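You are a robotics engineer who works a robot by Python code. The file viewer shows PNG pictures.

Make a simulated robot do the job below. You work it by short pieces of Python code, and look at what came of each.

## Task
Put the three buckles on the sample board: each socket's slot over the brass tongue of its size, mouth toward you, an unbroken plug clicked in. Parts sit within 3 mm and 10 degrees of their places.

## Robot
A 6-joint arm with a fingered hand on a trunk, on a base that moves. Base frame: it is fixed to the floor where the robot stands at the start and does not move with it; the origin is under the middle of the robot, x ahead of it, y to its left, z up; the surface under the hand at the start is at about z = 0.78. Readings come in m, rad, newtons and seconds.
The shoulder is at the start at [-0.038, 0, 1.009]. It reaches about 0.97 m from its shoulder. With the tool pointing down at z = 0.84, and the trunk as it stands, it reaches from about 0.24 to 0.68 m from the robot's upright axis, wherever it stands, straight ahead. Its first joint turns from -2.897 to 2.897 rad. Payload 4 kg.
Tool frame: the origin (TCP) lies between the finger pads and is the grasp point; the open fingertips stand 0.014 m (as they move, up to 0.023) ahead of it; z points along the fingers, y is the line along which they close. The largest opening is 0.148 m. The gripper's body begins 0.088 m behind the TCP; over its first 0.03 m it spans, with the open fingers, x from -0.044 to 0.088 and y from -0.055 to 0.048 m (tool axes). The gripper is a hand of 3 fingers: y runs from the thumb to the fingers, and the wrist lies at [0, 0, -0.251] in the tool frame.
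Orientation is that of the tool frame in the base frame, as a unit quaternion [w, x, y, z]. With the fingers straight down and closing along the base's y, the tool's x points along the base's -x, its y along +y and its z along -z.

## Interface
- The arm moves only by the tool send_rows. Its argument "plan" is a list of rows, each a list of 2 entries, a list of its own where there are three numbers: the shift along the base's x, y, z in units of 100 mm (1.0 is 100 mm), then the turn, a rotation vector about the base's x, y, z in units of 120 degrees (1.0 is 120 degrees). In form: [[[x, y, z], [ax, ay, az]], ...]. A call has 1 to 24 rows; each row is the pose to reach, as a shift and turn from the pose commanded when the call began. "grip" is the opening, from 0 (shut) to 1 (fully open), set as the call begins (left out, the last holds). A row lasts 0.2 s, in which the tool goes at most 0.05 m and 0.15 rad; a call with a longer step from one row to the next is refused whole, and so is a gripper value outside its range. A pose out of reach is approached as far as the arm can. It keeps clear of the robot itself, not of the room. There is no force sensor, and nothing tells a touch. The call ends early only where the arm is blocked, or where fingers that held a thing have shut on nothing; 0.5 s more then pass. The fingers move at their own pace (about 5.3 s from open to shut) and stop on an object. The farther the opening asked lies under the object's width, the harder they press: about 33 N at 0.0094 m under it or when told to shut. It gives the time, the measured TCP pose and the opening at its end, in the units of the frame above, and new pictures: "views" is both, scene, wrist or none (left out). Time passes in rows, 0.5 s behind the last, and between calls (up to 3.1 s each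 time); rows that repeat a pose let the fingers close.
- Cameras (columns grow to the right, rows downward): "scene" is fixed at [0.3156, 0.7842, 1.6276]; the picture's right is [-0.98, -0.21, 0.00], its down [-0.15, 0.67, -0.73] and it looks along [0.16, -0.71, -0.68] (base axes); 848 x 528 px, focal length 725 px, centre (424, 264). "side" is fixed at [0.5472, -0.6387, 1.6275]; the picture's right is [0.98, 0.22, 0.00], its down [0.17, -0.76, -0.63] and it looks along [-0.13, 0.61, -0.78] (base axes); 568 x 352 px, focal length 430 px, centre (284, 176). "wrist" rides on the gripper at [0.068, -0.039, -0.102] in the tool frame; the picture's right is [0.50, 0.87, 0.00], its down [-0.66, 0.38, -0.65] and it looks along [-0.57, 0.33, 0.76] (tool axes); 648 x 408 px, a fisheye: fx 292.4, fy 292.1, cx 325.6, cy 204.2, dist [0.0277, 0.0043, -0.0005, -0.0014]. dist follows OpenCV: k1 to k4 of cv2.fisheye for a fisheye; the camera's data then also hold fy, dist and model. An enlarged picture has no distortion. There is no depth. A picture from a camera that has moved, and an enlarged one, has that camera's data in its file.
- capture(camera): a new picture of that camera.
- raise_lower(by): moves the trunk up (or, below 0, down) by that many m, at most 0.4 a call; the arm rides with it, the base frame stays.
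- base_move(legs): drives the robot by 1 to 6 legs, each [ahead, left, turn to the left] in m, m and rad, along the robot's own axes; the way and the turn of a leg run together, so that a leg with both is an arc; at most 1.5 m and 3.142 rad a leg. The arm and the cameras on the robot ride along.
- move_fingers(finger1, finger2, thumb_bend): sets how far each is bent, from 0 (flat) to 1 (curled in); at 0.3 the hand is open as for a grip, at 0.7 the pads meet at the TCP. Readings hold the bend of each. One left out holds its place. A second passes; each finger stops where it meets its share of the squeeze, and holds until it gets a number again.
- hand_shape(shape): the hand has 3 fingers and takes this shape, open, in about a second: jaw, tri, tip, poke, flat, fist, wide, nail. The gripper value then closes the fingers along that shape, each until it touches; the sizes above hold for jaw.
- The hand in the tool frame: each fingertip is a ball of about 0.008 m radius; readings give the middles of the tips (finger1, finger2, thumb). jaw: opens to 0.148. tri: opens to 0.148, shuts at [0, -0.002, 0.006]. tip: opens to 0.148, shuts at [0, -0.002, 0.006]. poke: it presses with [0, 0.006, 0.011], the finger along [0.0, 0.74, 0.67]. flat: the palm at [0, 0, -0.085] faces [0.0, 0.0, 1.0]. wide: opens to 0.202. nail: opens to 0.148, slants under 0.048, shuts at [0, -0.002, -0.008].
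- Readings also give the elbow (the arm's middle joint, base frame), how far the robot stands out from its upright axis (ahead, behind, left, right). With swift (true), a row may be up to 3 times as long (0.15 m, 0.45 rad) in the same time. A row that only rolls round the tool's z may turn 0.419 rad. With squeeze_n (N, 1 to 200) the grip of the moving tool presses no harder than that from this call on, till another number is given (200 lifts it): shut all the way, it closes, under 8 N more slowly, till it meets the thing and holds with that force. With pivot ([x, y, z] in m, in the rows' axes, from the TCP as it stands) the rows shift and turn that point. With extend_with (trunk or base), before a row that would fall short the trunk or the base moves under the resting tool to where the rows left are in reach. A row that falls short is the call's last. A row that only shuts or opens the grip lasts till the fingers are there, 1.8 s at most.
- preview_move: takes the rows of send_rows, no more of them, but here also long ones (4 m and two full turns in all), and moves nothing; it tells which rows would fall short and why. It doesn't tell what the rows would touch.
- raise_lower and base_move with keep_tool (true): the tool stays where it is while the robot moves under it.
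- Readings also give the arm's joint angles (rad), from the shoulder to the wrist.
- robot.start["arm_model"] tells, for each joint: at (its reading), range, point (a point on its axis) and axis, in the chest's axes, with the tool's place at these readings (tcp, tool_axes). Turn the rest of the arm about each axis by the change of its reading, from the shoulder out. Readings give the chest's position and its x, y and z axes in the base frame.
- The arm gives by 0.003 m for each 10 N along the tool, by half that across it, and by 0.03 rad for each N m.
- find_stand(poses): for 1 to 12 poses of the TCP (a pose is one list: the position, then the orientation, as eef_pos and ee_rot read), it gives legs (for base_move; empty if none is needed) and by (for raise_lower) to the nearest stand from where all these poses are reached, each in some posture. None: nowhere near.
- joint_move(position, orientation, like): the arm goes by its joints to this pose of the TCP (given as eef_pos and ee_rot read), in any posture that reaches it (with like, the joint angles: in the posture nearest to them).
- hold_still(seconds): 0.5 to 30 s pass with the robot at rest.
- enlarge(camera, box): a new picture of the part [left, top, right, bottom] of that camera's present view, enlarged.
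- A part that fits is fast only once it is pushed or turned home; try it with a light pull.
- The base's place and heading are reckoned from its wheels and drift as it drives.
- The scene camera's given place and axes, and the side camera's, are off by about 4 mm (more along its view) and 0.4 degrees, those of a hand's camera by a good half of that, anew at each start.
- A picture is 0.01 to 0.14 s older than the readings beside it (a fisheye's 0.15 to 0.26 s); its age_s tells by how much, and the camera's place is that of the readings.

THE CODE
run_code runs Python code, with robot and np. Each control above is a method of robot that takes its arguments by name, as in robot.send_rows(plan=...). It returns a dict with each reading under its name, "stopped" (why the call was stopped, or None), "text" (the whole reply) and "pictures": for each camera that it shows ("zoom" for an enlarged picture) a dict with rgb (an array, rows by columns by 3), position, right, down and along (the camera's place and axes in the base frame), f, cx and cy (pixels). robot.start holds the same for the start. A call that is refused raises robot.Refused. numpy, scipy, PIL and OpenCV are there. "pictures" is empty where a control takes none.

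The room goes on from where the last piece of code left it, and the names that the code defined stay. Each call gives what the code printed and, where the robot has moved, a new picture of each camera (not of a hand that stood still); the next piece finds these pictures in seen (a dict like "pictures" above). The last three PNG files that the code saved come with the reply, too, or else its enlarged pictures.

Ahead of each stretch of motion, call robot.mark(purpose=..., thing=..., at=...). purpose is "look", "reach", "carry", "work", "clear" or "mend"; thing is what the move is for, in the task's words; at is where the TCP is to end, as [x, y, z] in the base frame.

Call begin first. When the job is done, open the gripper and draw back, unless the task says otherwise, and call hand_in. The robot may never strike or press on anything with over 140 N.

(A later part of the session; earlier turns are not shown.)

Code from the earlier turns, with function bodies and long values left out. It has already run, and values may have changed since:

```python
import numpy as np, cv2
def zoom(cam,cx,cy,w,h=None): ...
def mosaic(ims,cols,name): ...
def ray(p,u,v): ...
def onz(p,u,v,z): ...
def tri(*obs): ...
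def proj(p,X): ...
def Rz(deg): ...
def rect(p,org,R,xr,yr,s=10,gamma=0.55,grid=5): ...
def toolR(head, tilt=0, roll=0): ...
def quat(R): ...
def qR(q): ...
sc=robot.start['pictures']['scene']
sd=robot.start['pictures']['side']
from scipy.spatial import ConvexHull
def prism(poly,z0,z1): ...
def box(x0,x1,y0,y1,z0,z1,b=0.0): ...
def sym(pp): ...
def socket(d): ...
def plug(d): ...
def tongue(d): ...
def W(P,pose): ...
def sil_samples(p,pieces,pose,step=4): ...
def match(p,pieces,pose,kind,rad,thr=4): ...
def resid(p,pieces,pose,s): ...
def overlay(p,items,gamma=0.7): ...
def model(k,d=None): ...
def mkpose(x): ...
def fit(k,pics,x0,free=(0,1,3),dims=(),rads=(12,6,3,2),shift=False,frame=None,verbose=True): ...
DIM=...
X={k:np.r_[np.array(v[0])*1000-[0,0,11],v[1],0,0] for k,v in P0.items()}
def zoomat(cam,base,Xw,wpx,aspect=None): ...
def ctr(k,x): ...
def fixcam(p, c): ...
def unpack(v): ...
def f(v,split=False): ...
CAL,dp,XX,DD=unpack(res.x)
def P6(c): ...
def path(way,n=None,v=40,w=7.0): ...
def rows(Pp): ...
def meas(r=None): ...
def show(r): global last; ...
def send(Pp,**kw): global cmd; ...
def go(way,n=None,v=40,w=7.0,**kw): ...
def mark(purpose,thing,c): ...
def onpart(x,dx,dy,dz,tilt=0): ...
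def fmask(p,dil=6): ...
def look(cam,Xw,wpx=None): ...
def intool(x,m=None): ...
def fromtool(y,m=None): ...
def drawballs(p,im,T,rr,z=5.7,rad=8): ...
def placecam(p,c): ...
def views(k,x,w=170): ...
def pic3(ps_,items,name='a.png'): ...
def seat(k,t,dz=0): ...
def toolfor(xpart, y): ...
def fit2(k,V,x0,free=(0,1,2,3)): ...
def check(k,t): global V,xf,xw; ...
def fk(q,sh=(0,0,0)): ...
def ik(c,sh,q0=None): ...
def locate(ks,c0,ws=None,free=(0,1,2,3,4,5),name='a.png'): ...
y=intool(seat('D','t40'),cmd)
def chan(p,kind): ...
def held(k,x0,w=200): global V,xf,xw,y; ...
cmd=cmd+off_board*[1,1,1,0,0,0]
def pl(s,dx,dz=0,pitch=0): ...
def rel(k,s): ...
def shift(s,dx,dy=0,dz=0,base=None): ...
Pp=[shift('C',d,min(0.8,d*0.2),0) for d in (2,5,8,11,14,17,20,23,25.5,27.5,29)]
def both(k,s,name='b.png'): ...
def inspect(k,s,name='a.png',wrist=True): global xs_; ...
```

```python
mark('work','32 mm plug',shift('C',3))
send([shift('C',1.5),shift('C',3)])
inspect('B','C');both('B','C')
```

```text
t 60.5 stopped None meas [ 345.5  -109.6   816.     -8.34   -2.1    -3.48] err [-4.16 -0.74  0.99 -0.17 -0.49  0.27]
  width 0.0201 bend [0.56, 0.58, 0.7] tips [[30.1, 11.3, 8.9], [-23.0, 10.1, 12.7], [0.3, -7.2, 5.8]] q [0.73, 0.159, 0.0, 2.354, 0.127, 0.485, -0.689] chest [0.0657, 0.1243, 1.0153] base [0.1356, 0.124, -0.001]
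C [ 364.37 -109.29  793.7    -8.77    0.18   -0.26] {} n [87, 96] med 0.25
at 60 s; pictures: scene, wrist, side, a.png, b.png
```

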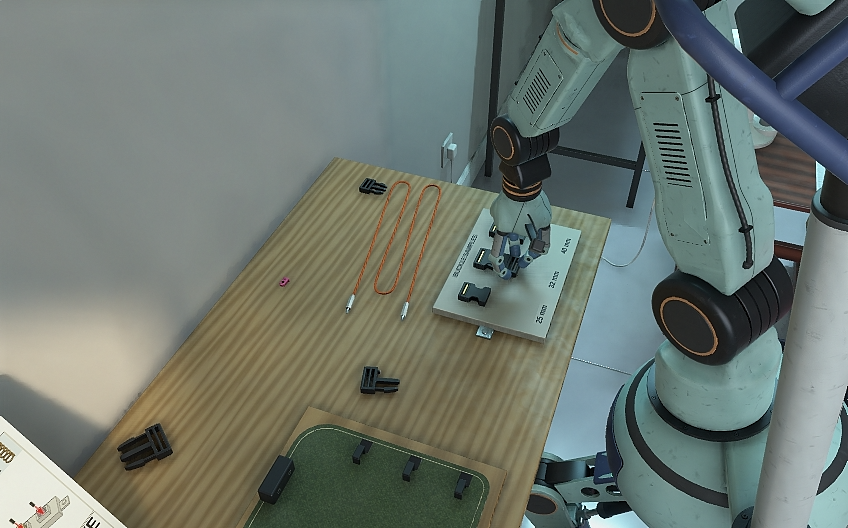

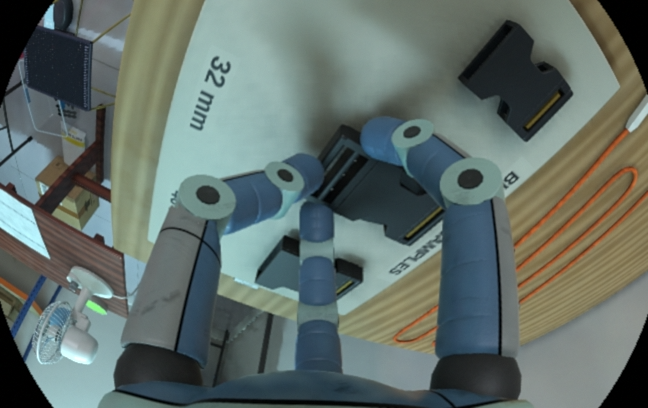

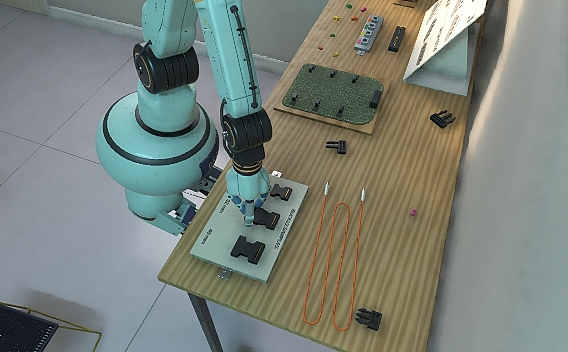

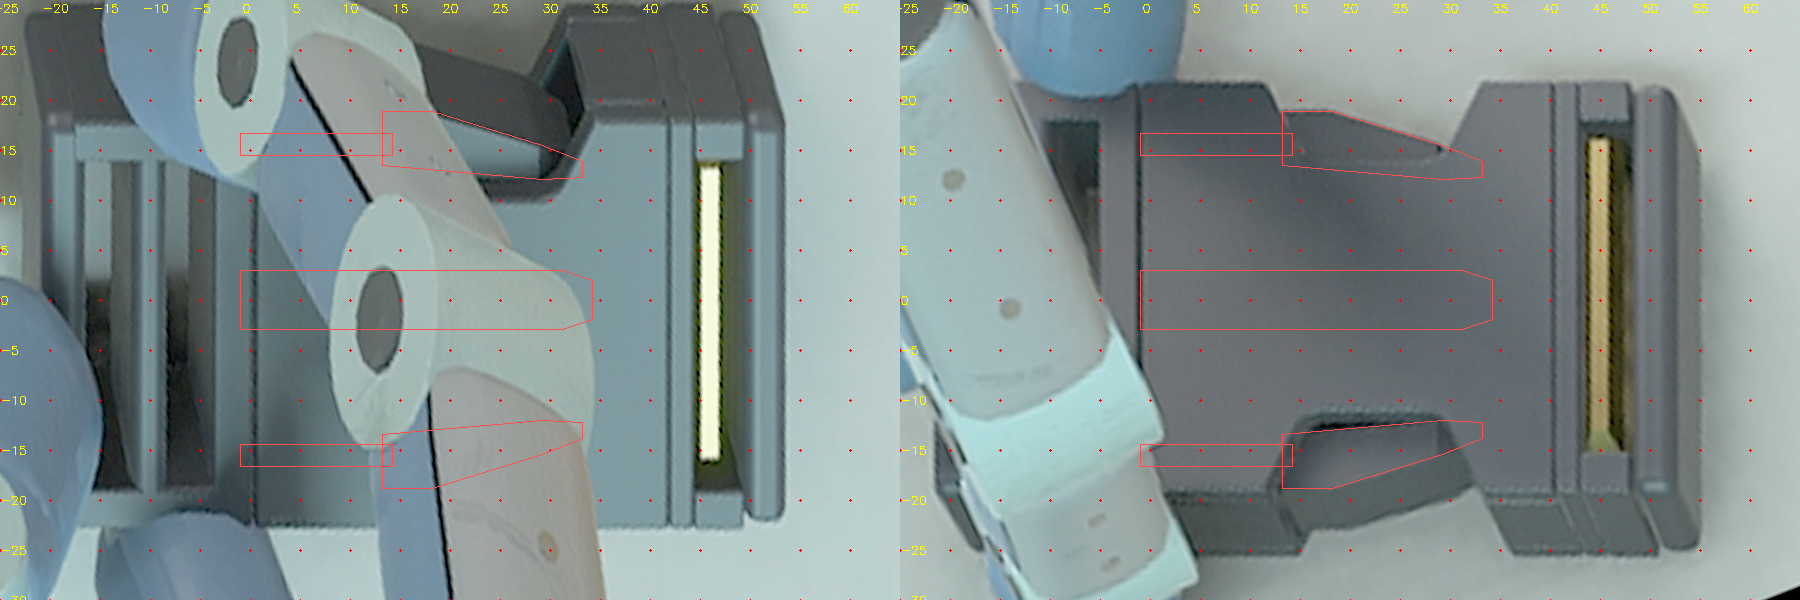

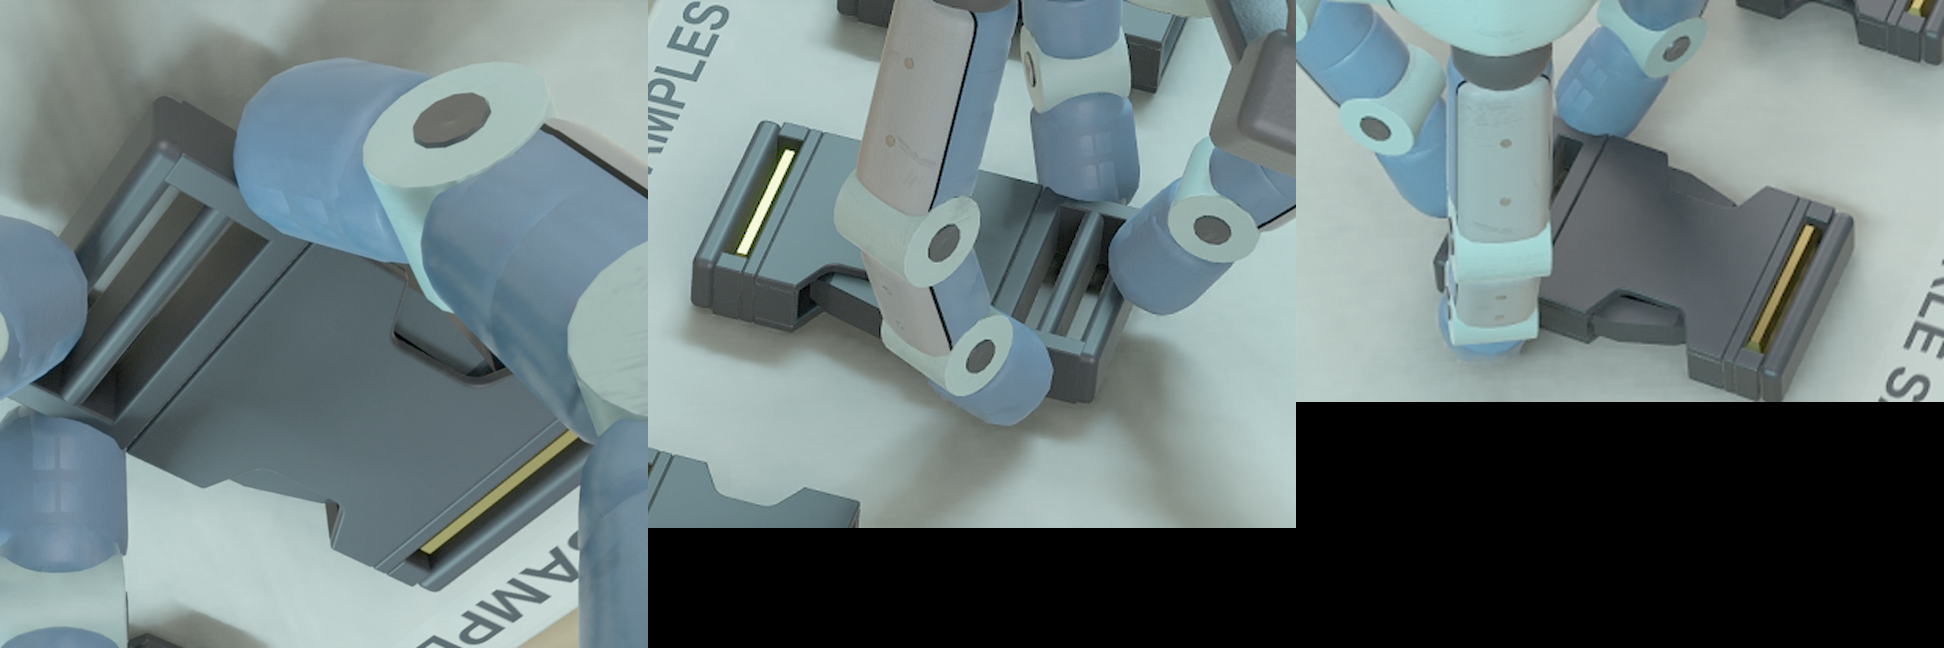

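```python
mark('work','32 mm plug',shift('C',-8.7))
send([shift('C',-3),shift('C',-6),shift('C',-8),shift('C',-8.7)])
inspect('B','C');both('B','C')
```

```text
t 61.8 stopped None meas [ 340.9  -108.3   816.4    -8.33   -1.61   -3.61] err [-0.16 -0.78  1.39 -0.15  0.    0.14]
  width 0.0226 bend [0.55, 0.57, 0.71] tips [[29.2, 15.0, 10.7], [-22.6, 12.5, 15.1], [0.2, -7.8, 5.0]] q [0.738, 0.147, 0.0, 2.375, 0.138, 0.468, -0.709] chest [0.0664, 0.124, 1.0153] base [0.1356, 0.124, -0.001]
C [ 363.09 -108.86  793.7    -9.16    0.07   -0.47] {} n [86, 96] med 0.32
at 62 s; pictures: scene, wrist, side, a.png, b.png
```

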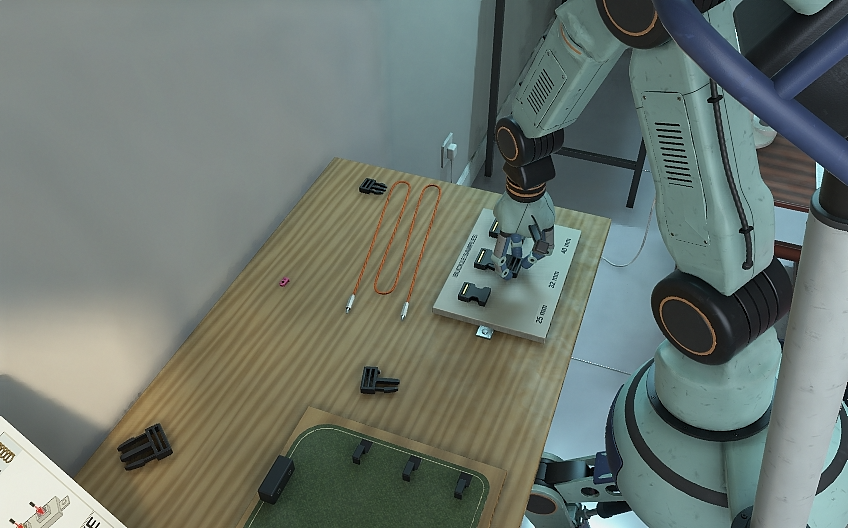

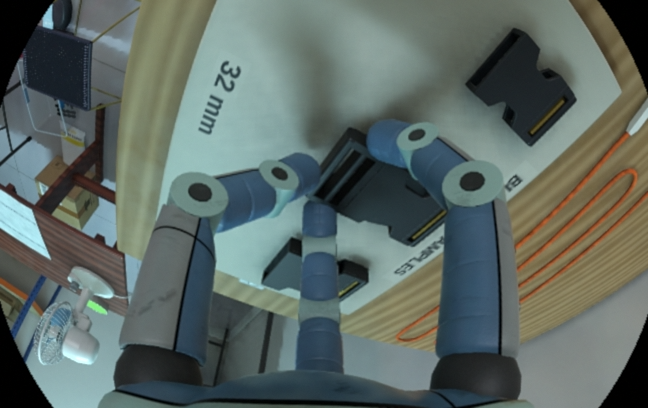

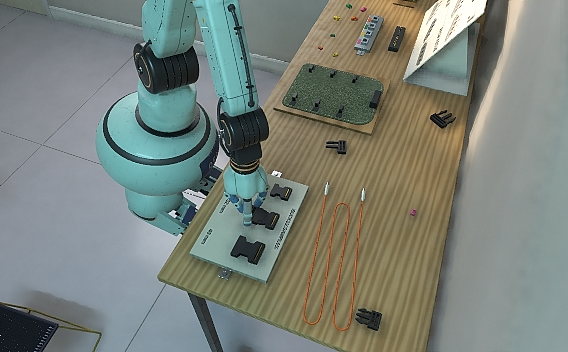

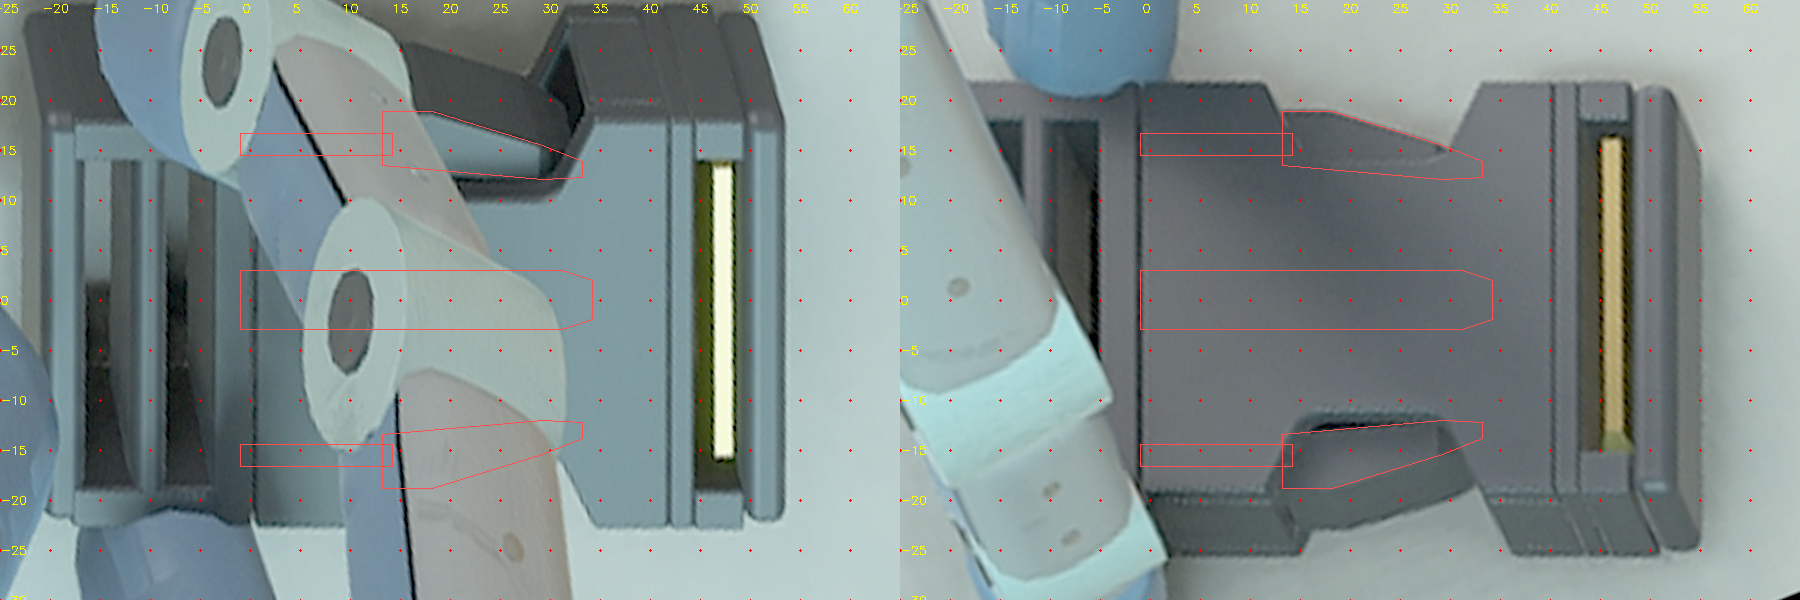

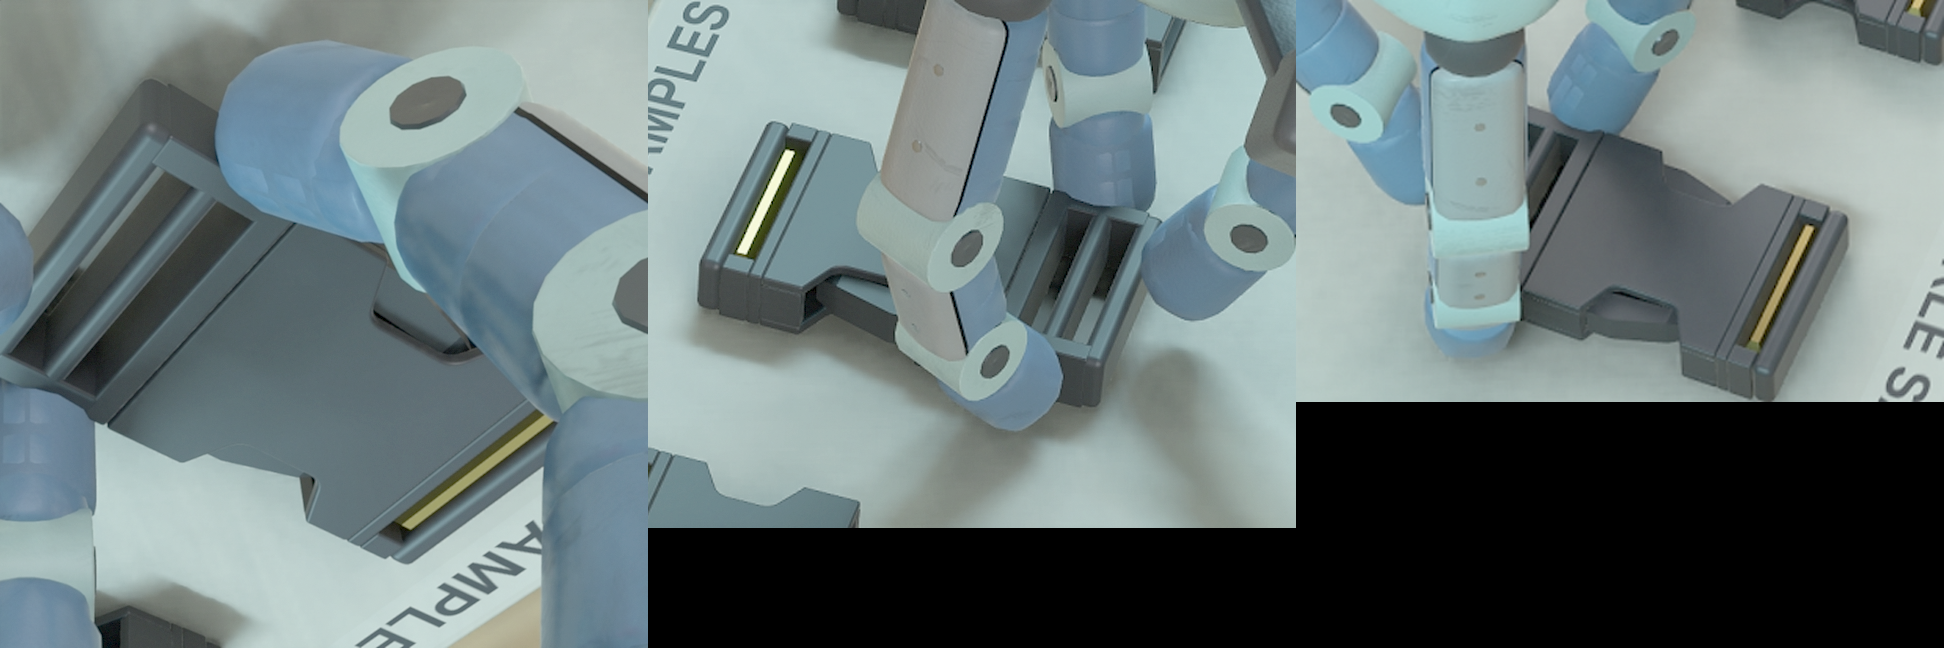

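```python
mark('work','32 mm plug',shift('C',-2))
send([shift('C',-1.2),shift('C',-2)])
inspect('B','C')
```

```text
t 62.4 stopped None meas [ 340.8  -107.5   817.3    -8.33   -1.61   -3.61] err [ 1.72 -0.29  2.29 -0.15  0.    0.14]
  width 0.0228 bend [0.55, 0.57, 0.71] tips [[29.2, 15.0, 10.7], [-22.7, 13.2, 14.8], [-0.1, -7.4, 5.4]] q [0.742, 0.143, 0.0, 2.377, 0.141, 0.468, -0.714] chest [0.0665, 0.124, 1.0153] base [0.1356, 0.124, -0.001]
C [ 363.06 -108.81  793.75   -9.13    0.07   -0.35] {} n [85, 95] med 0.3
at 62 s; pictures: scene, wrist, side, a.png
```

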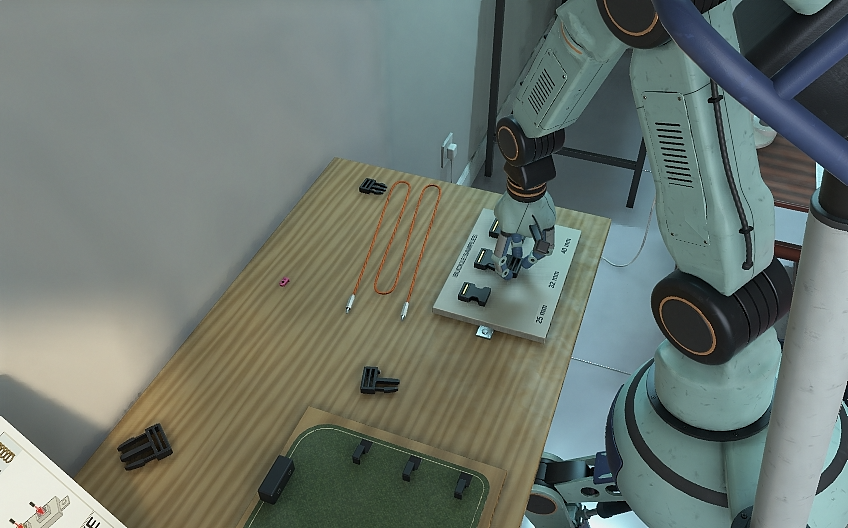

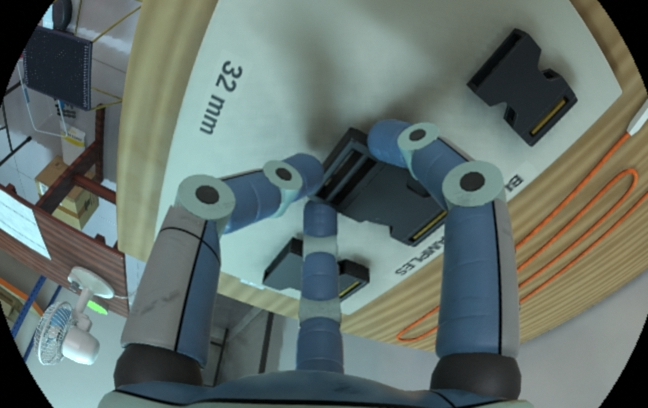

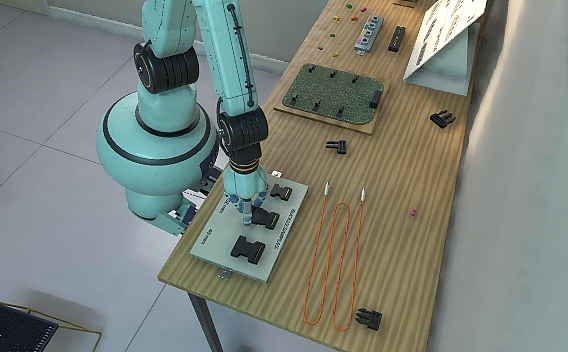

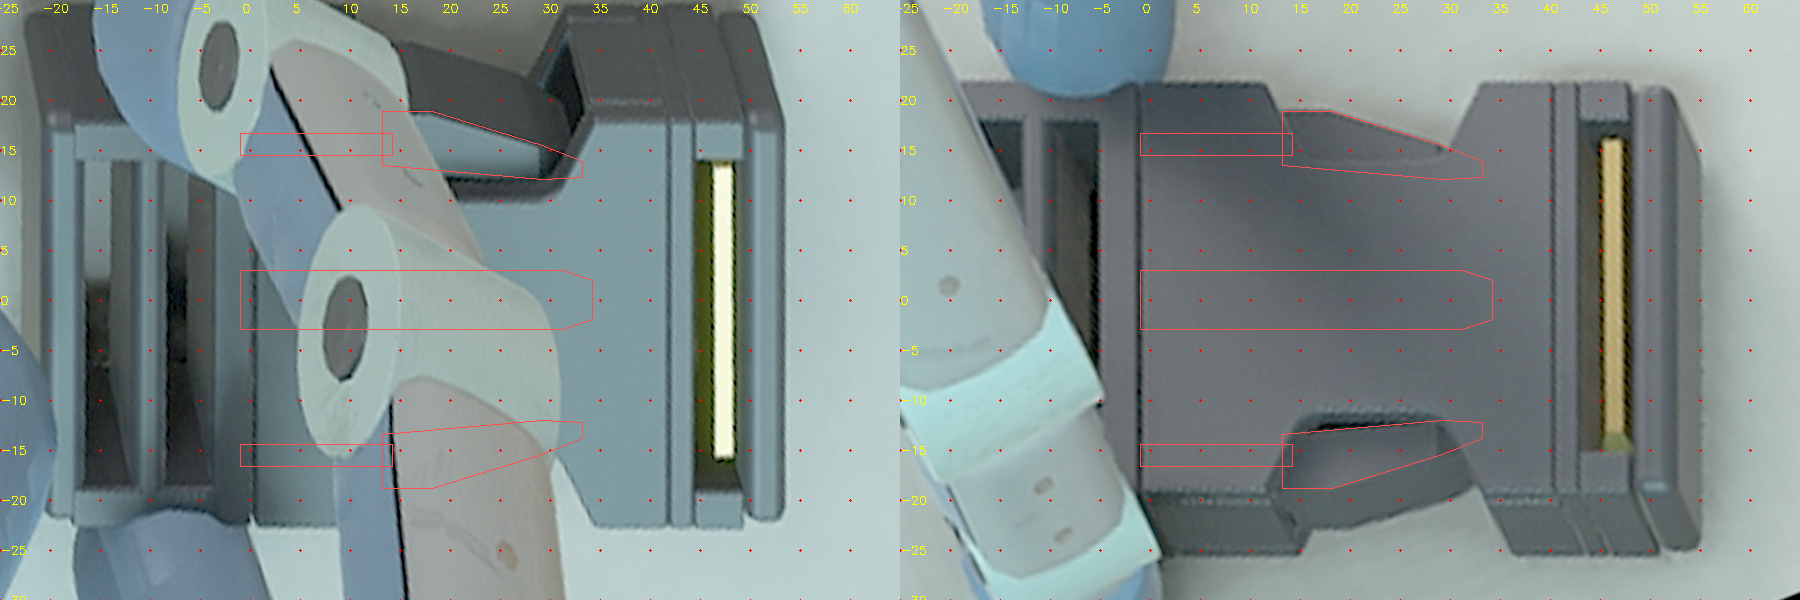

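```python
mark('clear','32 mm buckle',shift('C',-3,0,45))
send([shift('C',0.8,0,1.3)])
r=robot.move_fingers(finger1=0.505,finger2=0.505,thumb_bend=0.718);show(r)
go([shift('C',-3,0,15),shift('C',-3,0,35)+[0,0,0,0,1,2],shift('C',8,12,55)+[0,0,0,2,2,3.75]],6)
inspect('B','C');both('B','C')
for t in (0,12):
  for k,c_ in {'G':onpart(X['G'],-26,0,20,t),'Gup':onpart(X['G'],-26,0,50,t),'p40':onpart(X['D'],-73,0,20,t),'p40up':onpart(X['D'],-73,0,60,t)}.items():
    q,e=ik(c_,np.array([.1337,.1239,0]));print(t,k,np.round(q,2),round(e,1))
```

```text
t 62.9 stopped None meas [ 341.   -107.3   818.1    -8.33   -1.69   -3.54] err [ 1.13  0.04  1.79 -0.16 -0.08  0.22]
  width 0.0228 bend [0.55, 0.57, 0.7] tips [[29.2, 15.0, 10.7], [-22.7, 13.2, 14.8], [-0.1, -7.4, 5.4]] q [0.742, 0.141, 0.0, 2.375, 0.14, 0.475, -0.71] chest [0.0665, 0.1241, 1.0153] base [0.1356, 0.124, -0.001]
t 64.2 stopped None meas [ 340.4  -107.4   817.5    -8.33   -1.69   -3.54] err [ 0.53 -0.06  1.19 -0.16 -0.08  0.22]
  width 0.0338 bend [0.5, 0.48, 0.7] tips [[39.2, 22.9, 5.8], [-39.8, 24.8, 10.4], [-0.2, -6.3, 4.3]] q [0.742, 0.143, 0.0, 2.375, 0.138, 0.475, -0.71] chest [0.0663, 0.1241, 1.0153] base [0.1356, 0.124, -0.001]
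t 65.8 stopped None meas [349.   -98.6  872.2   -6.49   0.09  -0.24] err [-0.62 -1.89  0.89 -0.31 -0.3  -0.23]
  width 0.0339 bend [0.5, 0.5, 0.7] tips [[39.2, 22.9, 5.8], [-38.8, 21.7, 5.7], [-0.2, -6.3, 4.3]] q [0.773, 0.012, 0.0, 2.33, 0.216, 0.667, -0.824] chest [0.0662, 0.1242, 1.0153] base [0.1356, 0.124, -0.001]
C [ 363.68 -108.12  793.69  -10.17    0.09   -0.53] {} n [92, 102] med 0.21 
0 G [-0.28  0.98 -0.    0.71 -0.06  1.26 -0.5 ] 0.0
0 Gup [-0.28  0.95  0.    0.68 -0.05  1.32 -0.5 ] 0.0
0 p40 [ 1.09  0.24  0.    2.32  0.35  0.52 -1.23] 0.0
0 p40up [ 1.11  0.14 -0.    2.3   0.29  0.64 -1.18] 0.0
12 G [-0.23  0.81  0.    1.08  0.08  0.89 -0.61] 0.0
12 Gup [-0.24  0.77  0.    1.07  0.08  0.94 -0.6 ] 0.0
12 p40 [ 1.22  0.22  0.    2.42  0.87  0.48 -1.84] 0.0
12 p40up [ 1.24  0.12  0.    2.39  0.71  0.58 -1.67] 0.0
at 66 s; pictures: scene, wrist, side, a.png, b.png
```

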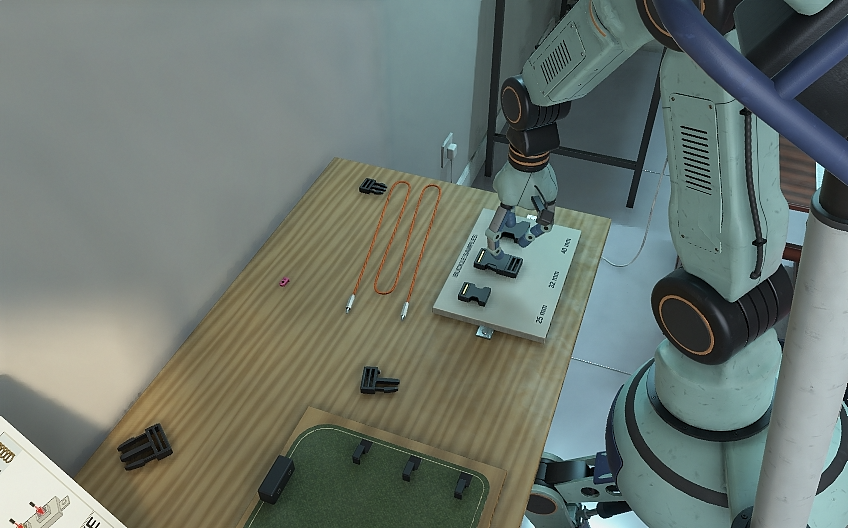

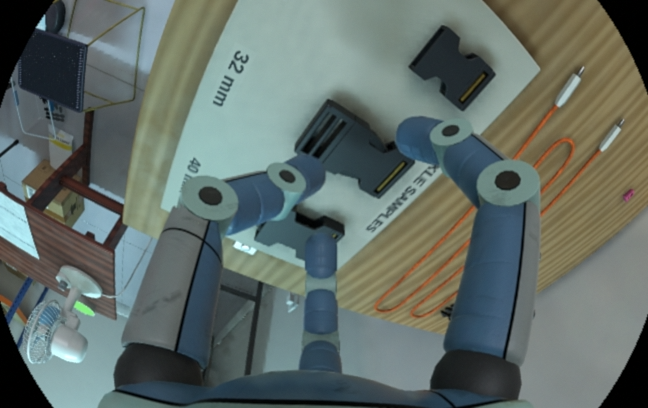

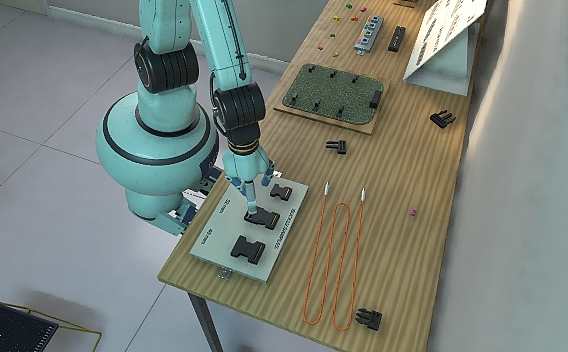

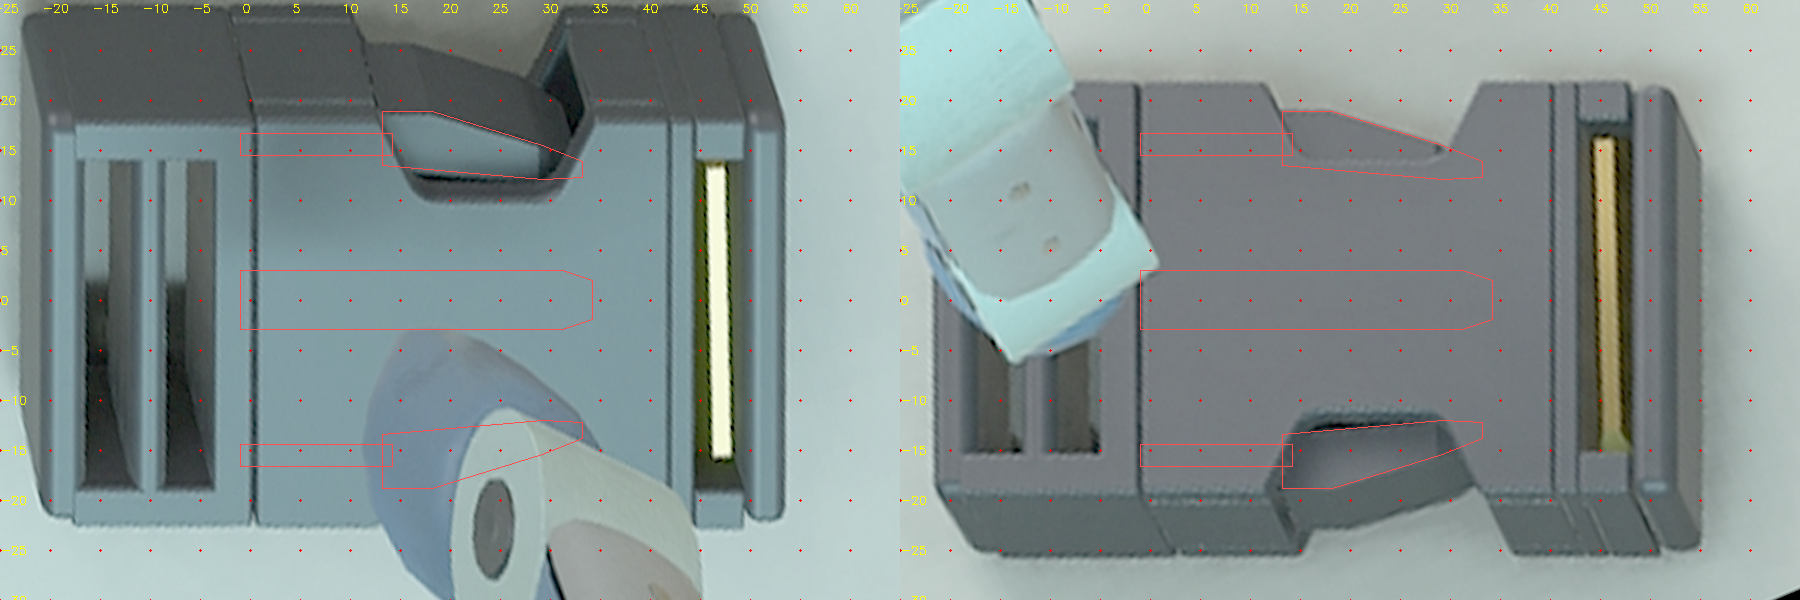

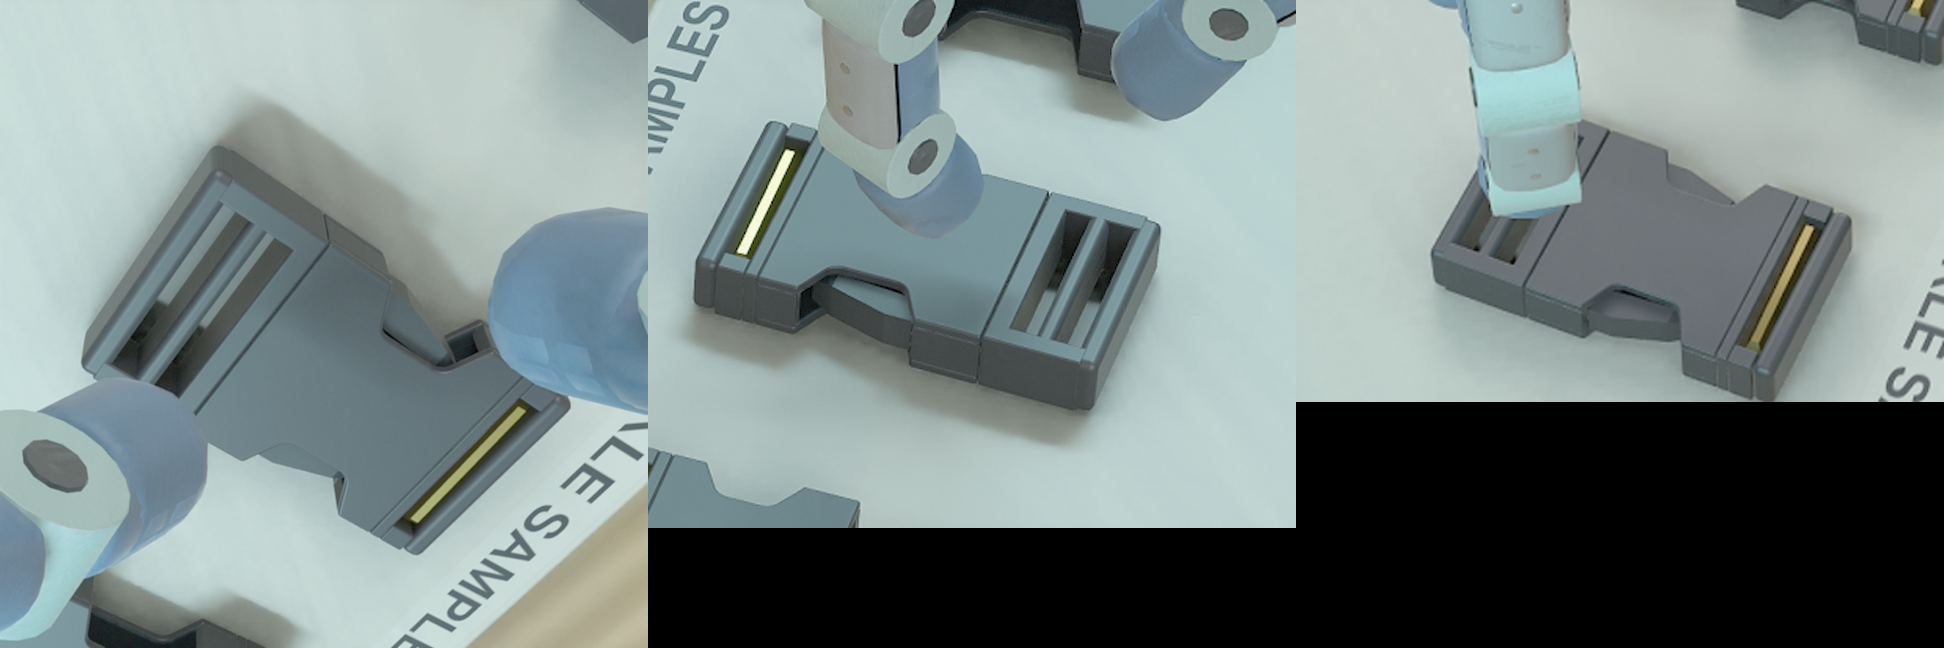

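```python
X['C']=xs_.copy()
sdc=fixcam(sd,CAL['side']);scc=fixcam(sc,CAL['scene'])
print('sign',onz(sdc,404,80,.7795),onz(sdc,467,95,.7795),'far edge',onz(scc,336,157,.7795),onz(scc,78,474,.7795))
g=onpart(X['G'],-24,0,16+20,3)
mark('reach','40 mm plug',onpart(X['G'],-24,0,16,3))
way=[[540,90,880,20,2,0],g+[-18,-15,40,-1,0,0],g]
print(robot.preview_move(plan=rows(path(way)))['text'])
go(way)
MODE='wood'
c=locate(['G'],cmd,{'G':180},free=(0,1,2,3))
```

```text
sign [0.6794 0.4916 0.7795] [0.8675 0.4611 0.7795] far edge [ 0.7476 -0.3796  0.7795] [0.8662 0.3848 0.7795]
every row is in reach
fingertips at the last pose, as now bent (base frame): [[0.761, 0.354, 0.812], [0.815, 0.298, 0.812], [0.767, 0.305, 0.811]]
t 69.8 stopped None meas [769.1  308.2  815.4   44.93   2.83   0.06] err [-3.33 -2.53 -0.07 -0.15 -0.17  0.06]
  width 0.0336 bend [0.5, 0.5, 0.7] tips [[39.2, 22.9, 5.8], [-38.8, 21.7, 5.7], [-0.2, -6.3, 4.3]] q [-0.269, 0.911, 0.0, 0.813, -0.028, 1.187, -0.513] chest [0.0663, 0.1241, 1.0153] base [0.1356, 0.124, -0.001]
hand [771.05 309.77 812.89  44.98   3.     0.  ] minus guess [-1.38 -0.96 -2.58 -0.1   0.    0.  ] n [352] med 0.45
at 70 s; pictures: scene, wrist, side, a.png
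```

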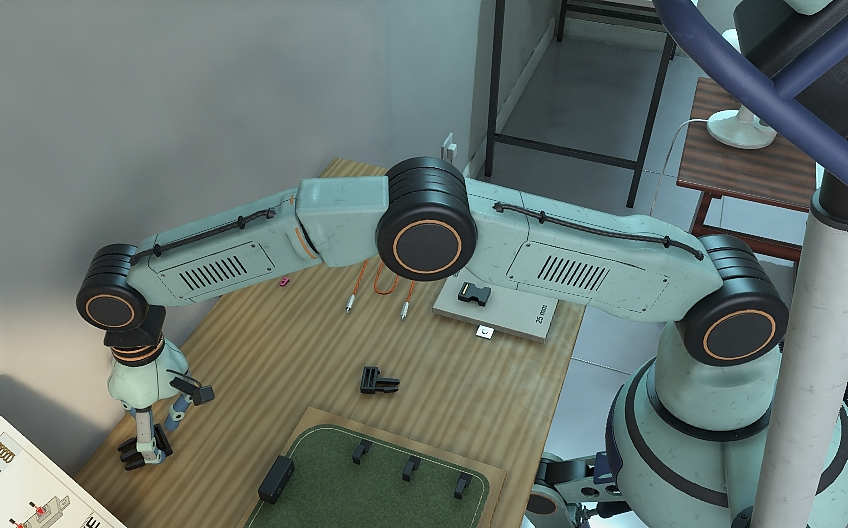

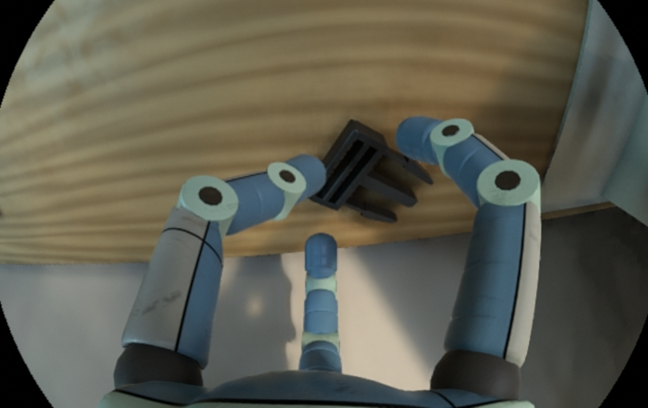

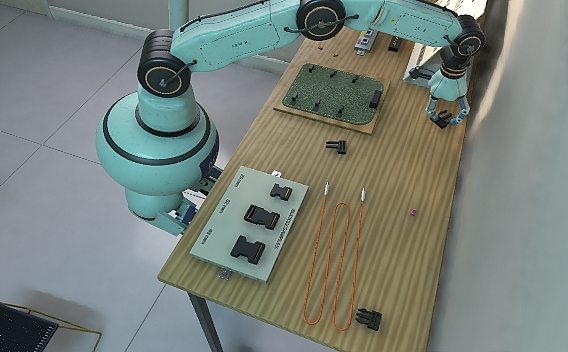

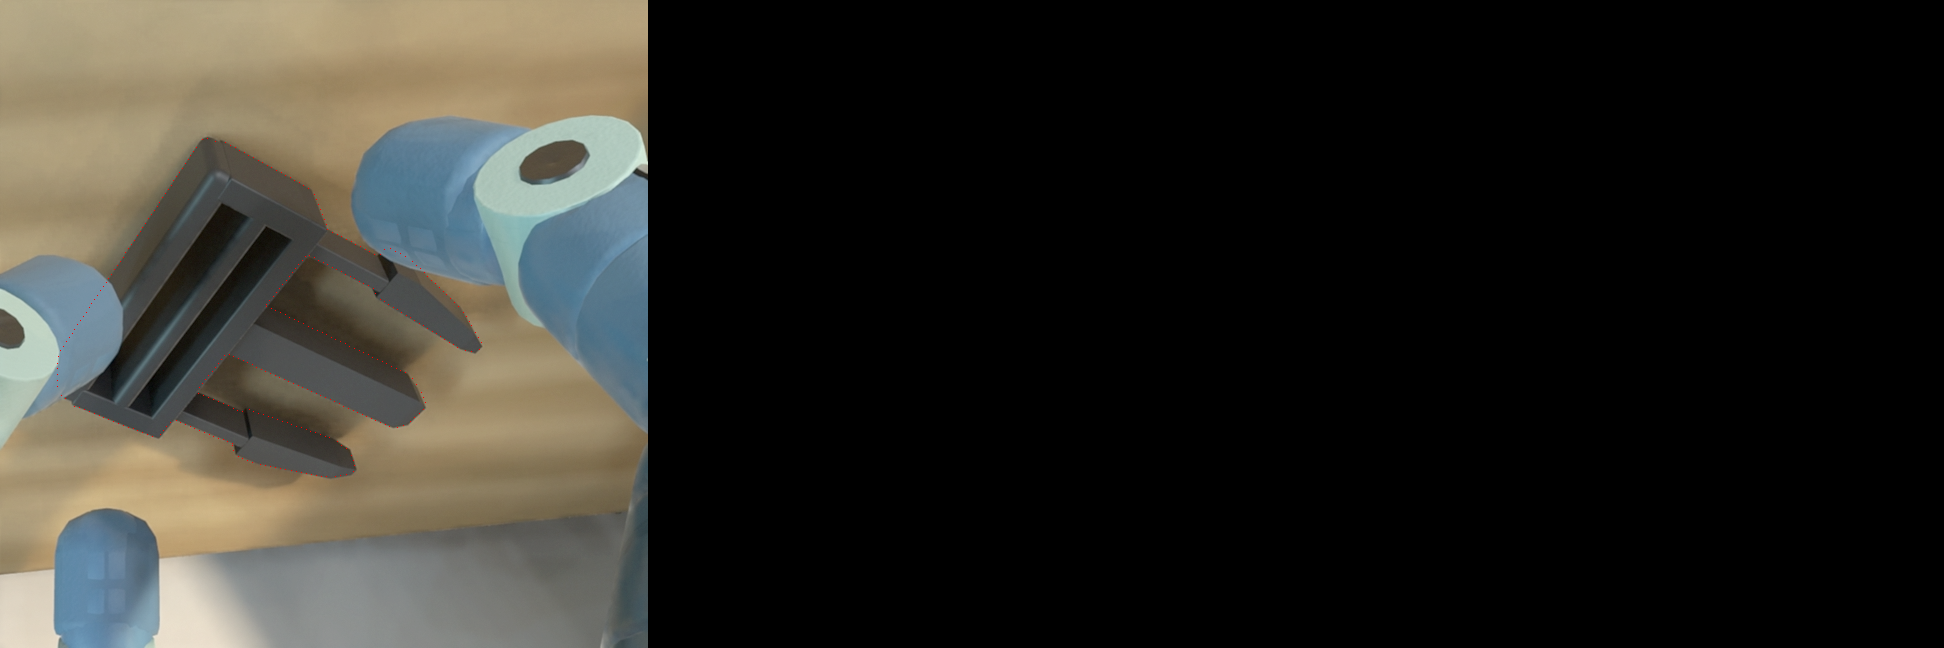

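```python
c[2]=cmd[2]-1.5
off_board=cmd-c;cmd=c.copy()
g=onpart(X['G'],-24.0,0,15.4,3)
go([onpart(X['G'],-25,0,22,3),g],5,squeeze_n=22)
c=locate(['G'],cmd,{'G':210},free=(0,1,2,3))
```

```text
t 71.2 stopped None meas [774.4  310.2  798.2   44.93   2.87  -0.05] err [ 1.97 -0.53  3.33 -0.15 -0.13 -0.05]
  width 0.0336 bend [0.5, 0.5, 0.7] tips [[39.2, 22.9, 5.8], [-38.8, 21.7, 5.7], [-0.2, -6.3, 4.3]] q [-0.267, 0.946, 0.0, 0.792, -0.028, 1.173, -0.513] chest [0.0663, 0.1241, 1.0153] base [0.1356, 0.124, -0.001]
hand [773.88 311.49 796.23  44.85   3.     0.  ] minus guess [ 1.45  0.76  1.36 -0.23  0.    0.  ] n [289] med 0.47
at 71 s; pictures: scene, wrist, side, a.png
```

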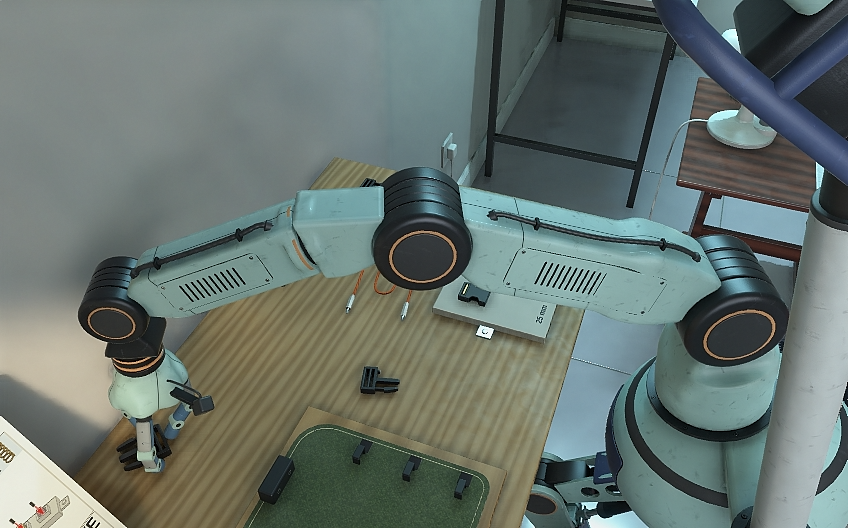

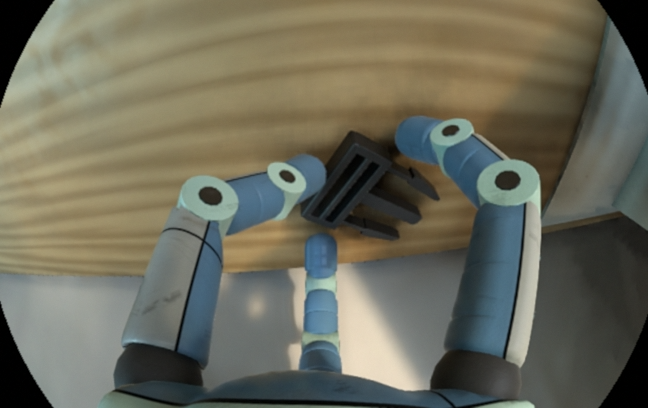

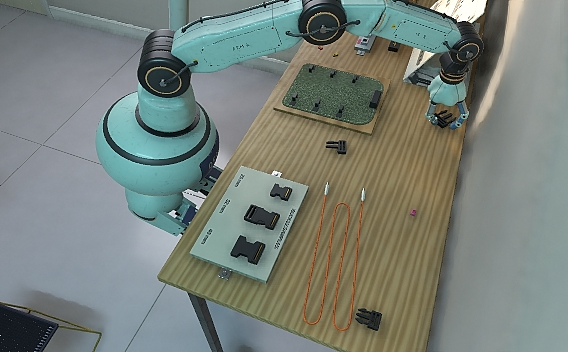

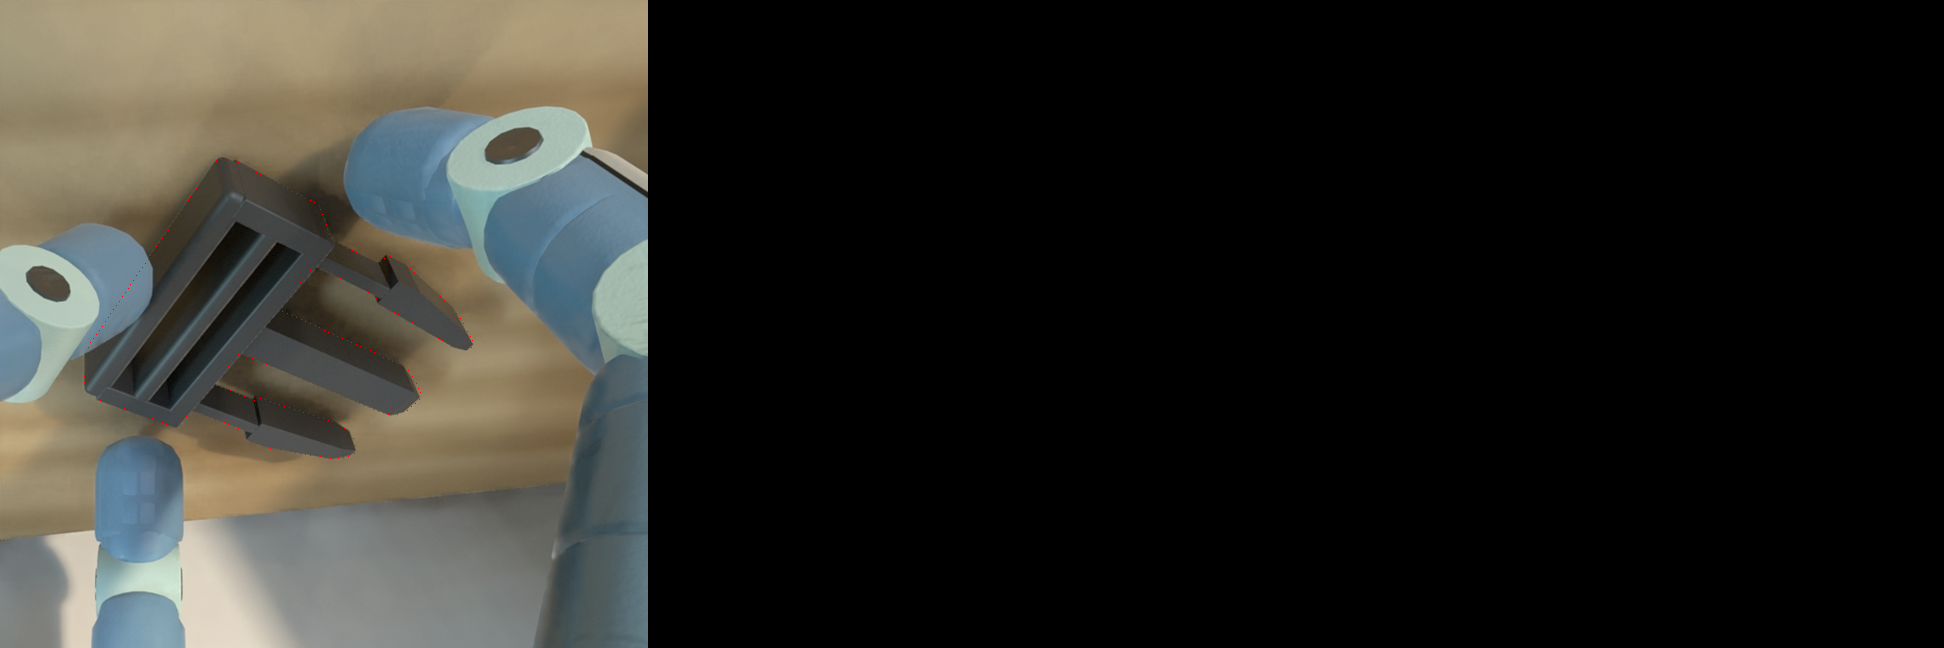

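```python
off_board=off_board+cmd-c;cmd=c.copy()
g=onpart(X['G'],-23.4,0,15.1,3)
send([g])
c=locate(['G'],cmd,{'G':210},free=(0,1,2,3),name='b.png')
if abs(c-g)[:3].max()<1.0:
    r=robot.move_fingers(finger1=0.62,finger2=0.62);show(r)
    held('G',X['G'],220)
```

```text
t 71.6 stopped None meas [773.1  310.8  795.7   44.93   2.87  -0.05] err [ 0.24 -0.36  1.13 -0.15 -0.13 -0.05]
  width 0.0336 bend [0.5, 0.5, 0.7] tips [[39.2, 22.9, 5.8], [-38.8, 21.7, 5.7], [-0.2, -6.3, 4.3]] q [-0.267, 0.944, 0.0, 0.805, -0.028, 1.162, -0.513] chest [0.0663, 0.1241, 1.0153] base [0.1356, 0.124, -0.001]
hand [773.91 310.94 794.95  45.17   3.     0.  ] minus guess [ 1.05 -0.21  0.38  0.09  0.    0.  ] n [287] med 0.44
at 72 s; pictures: scene, wrist, side, b.png
```

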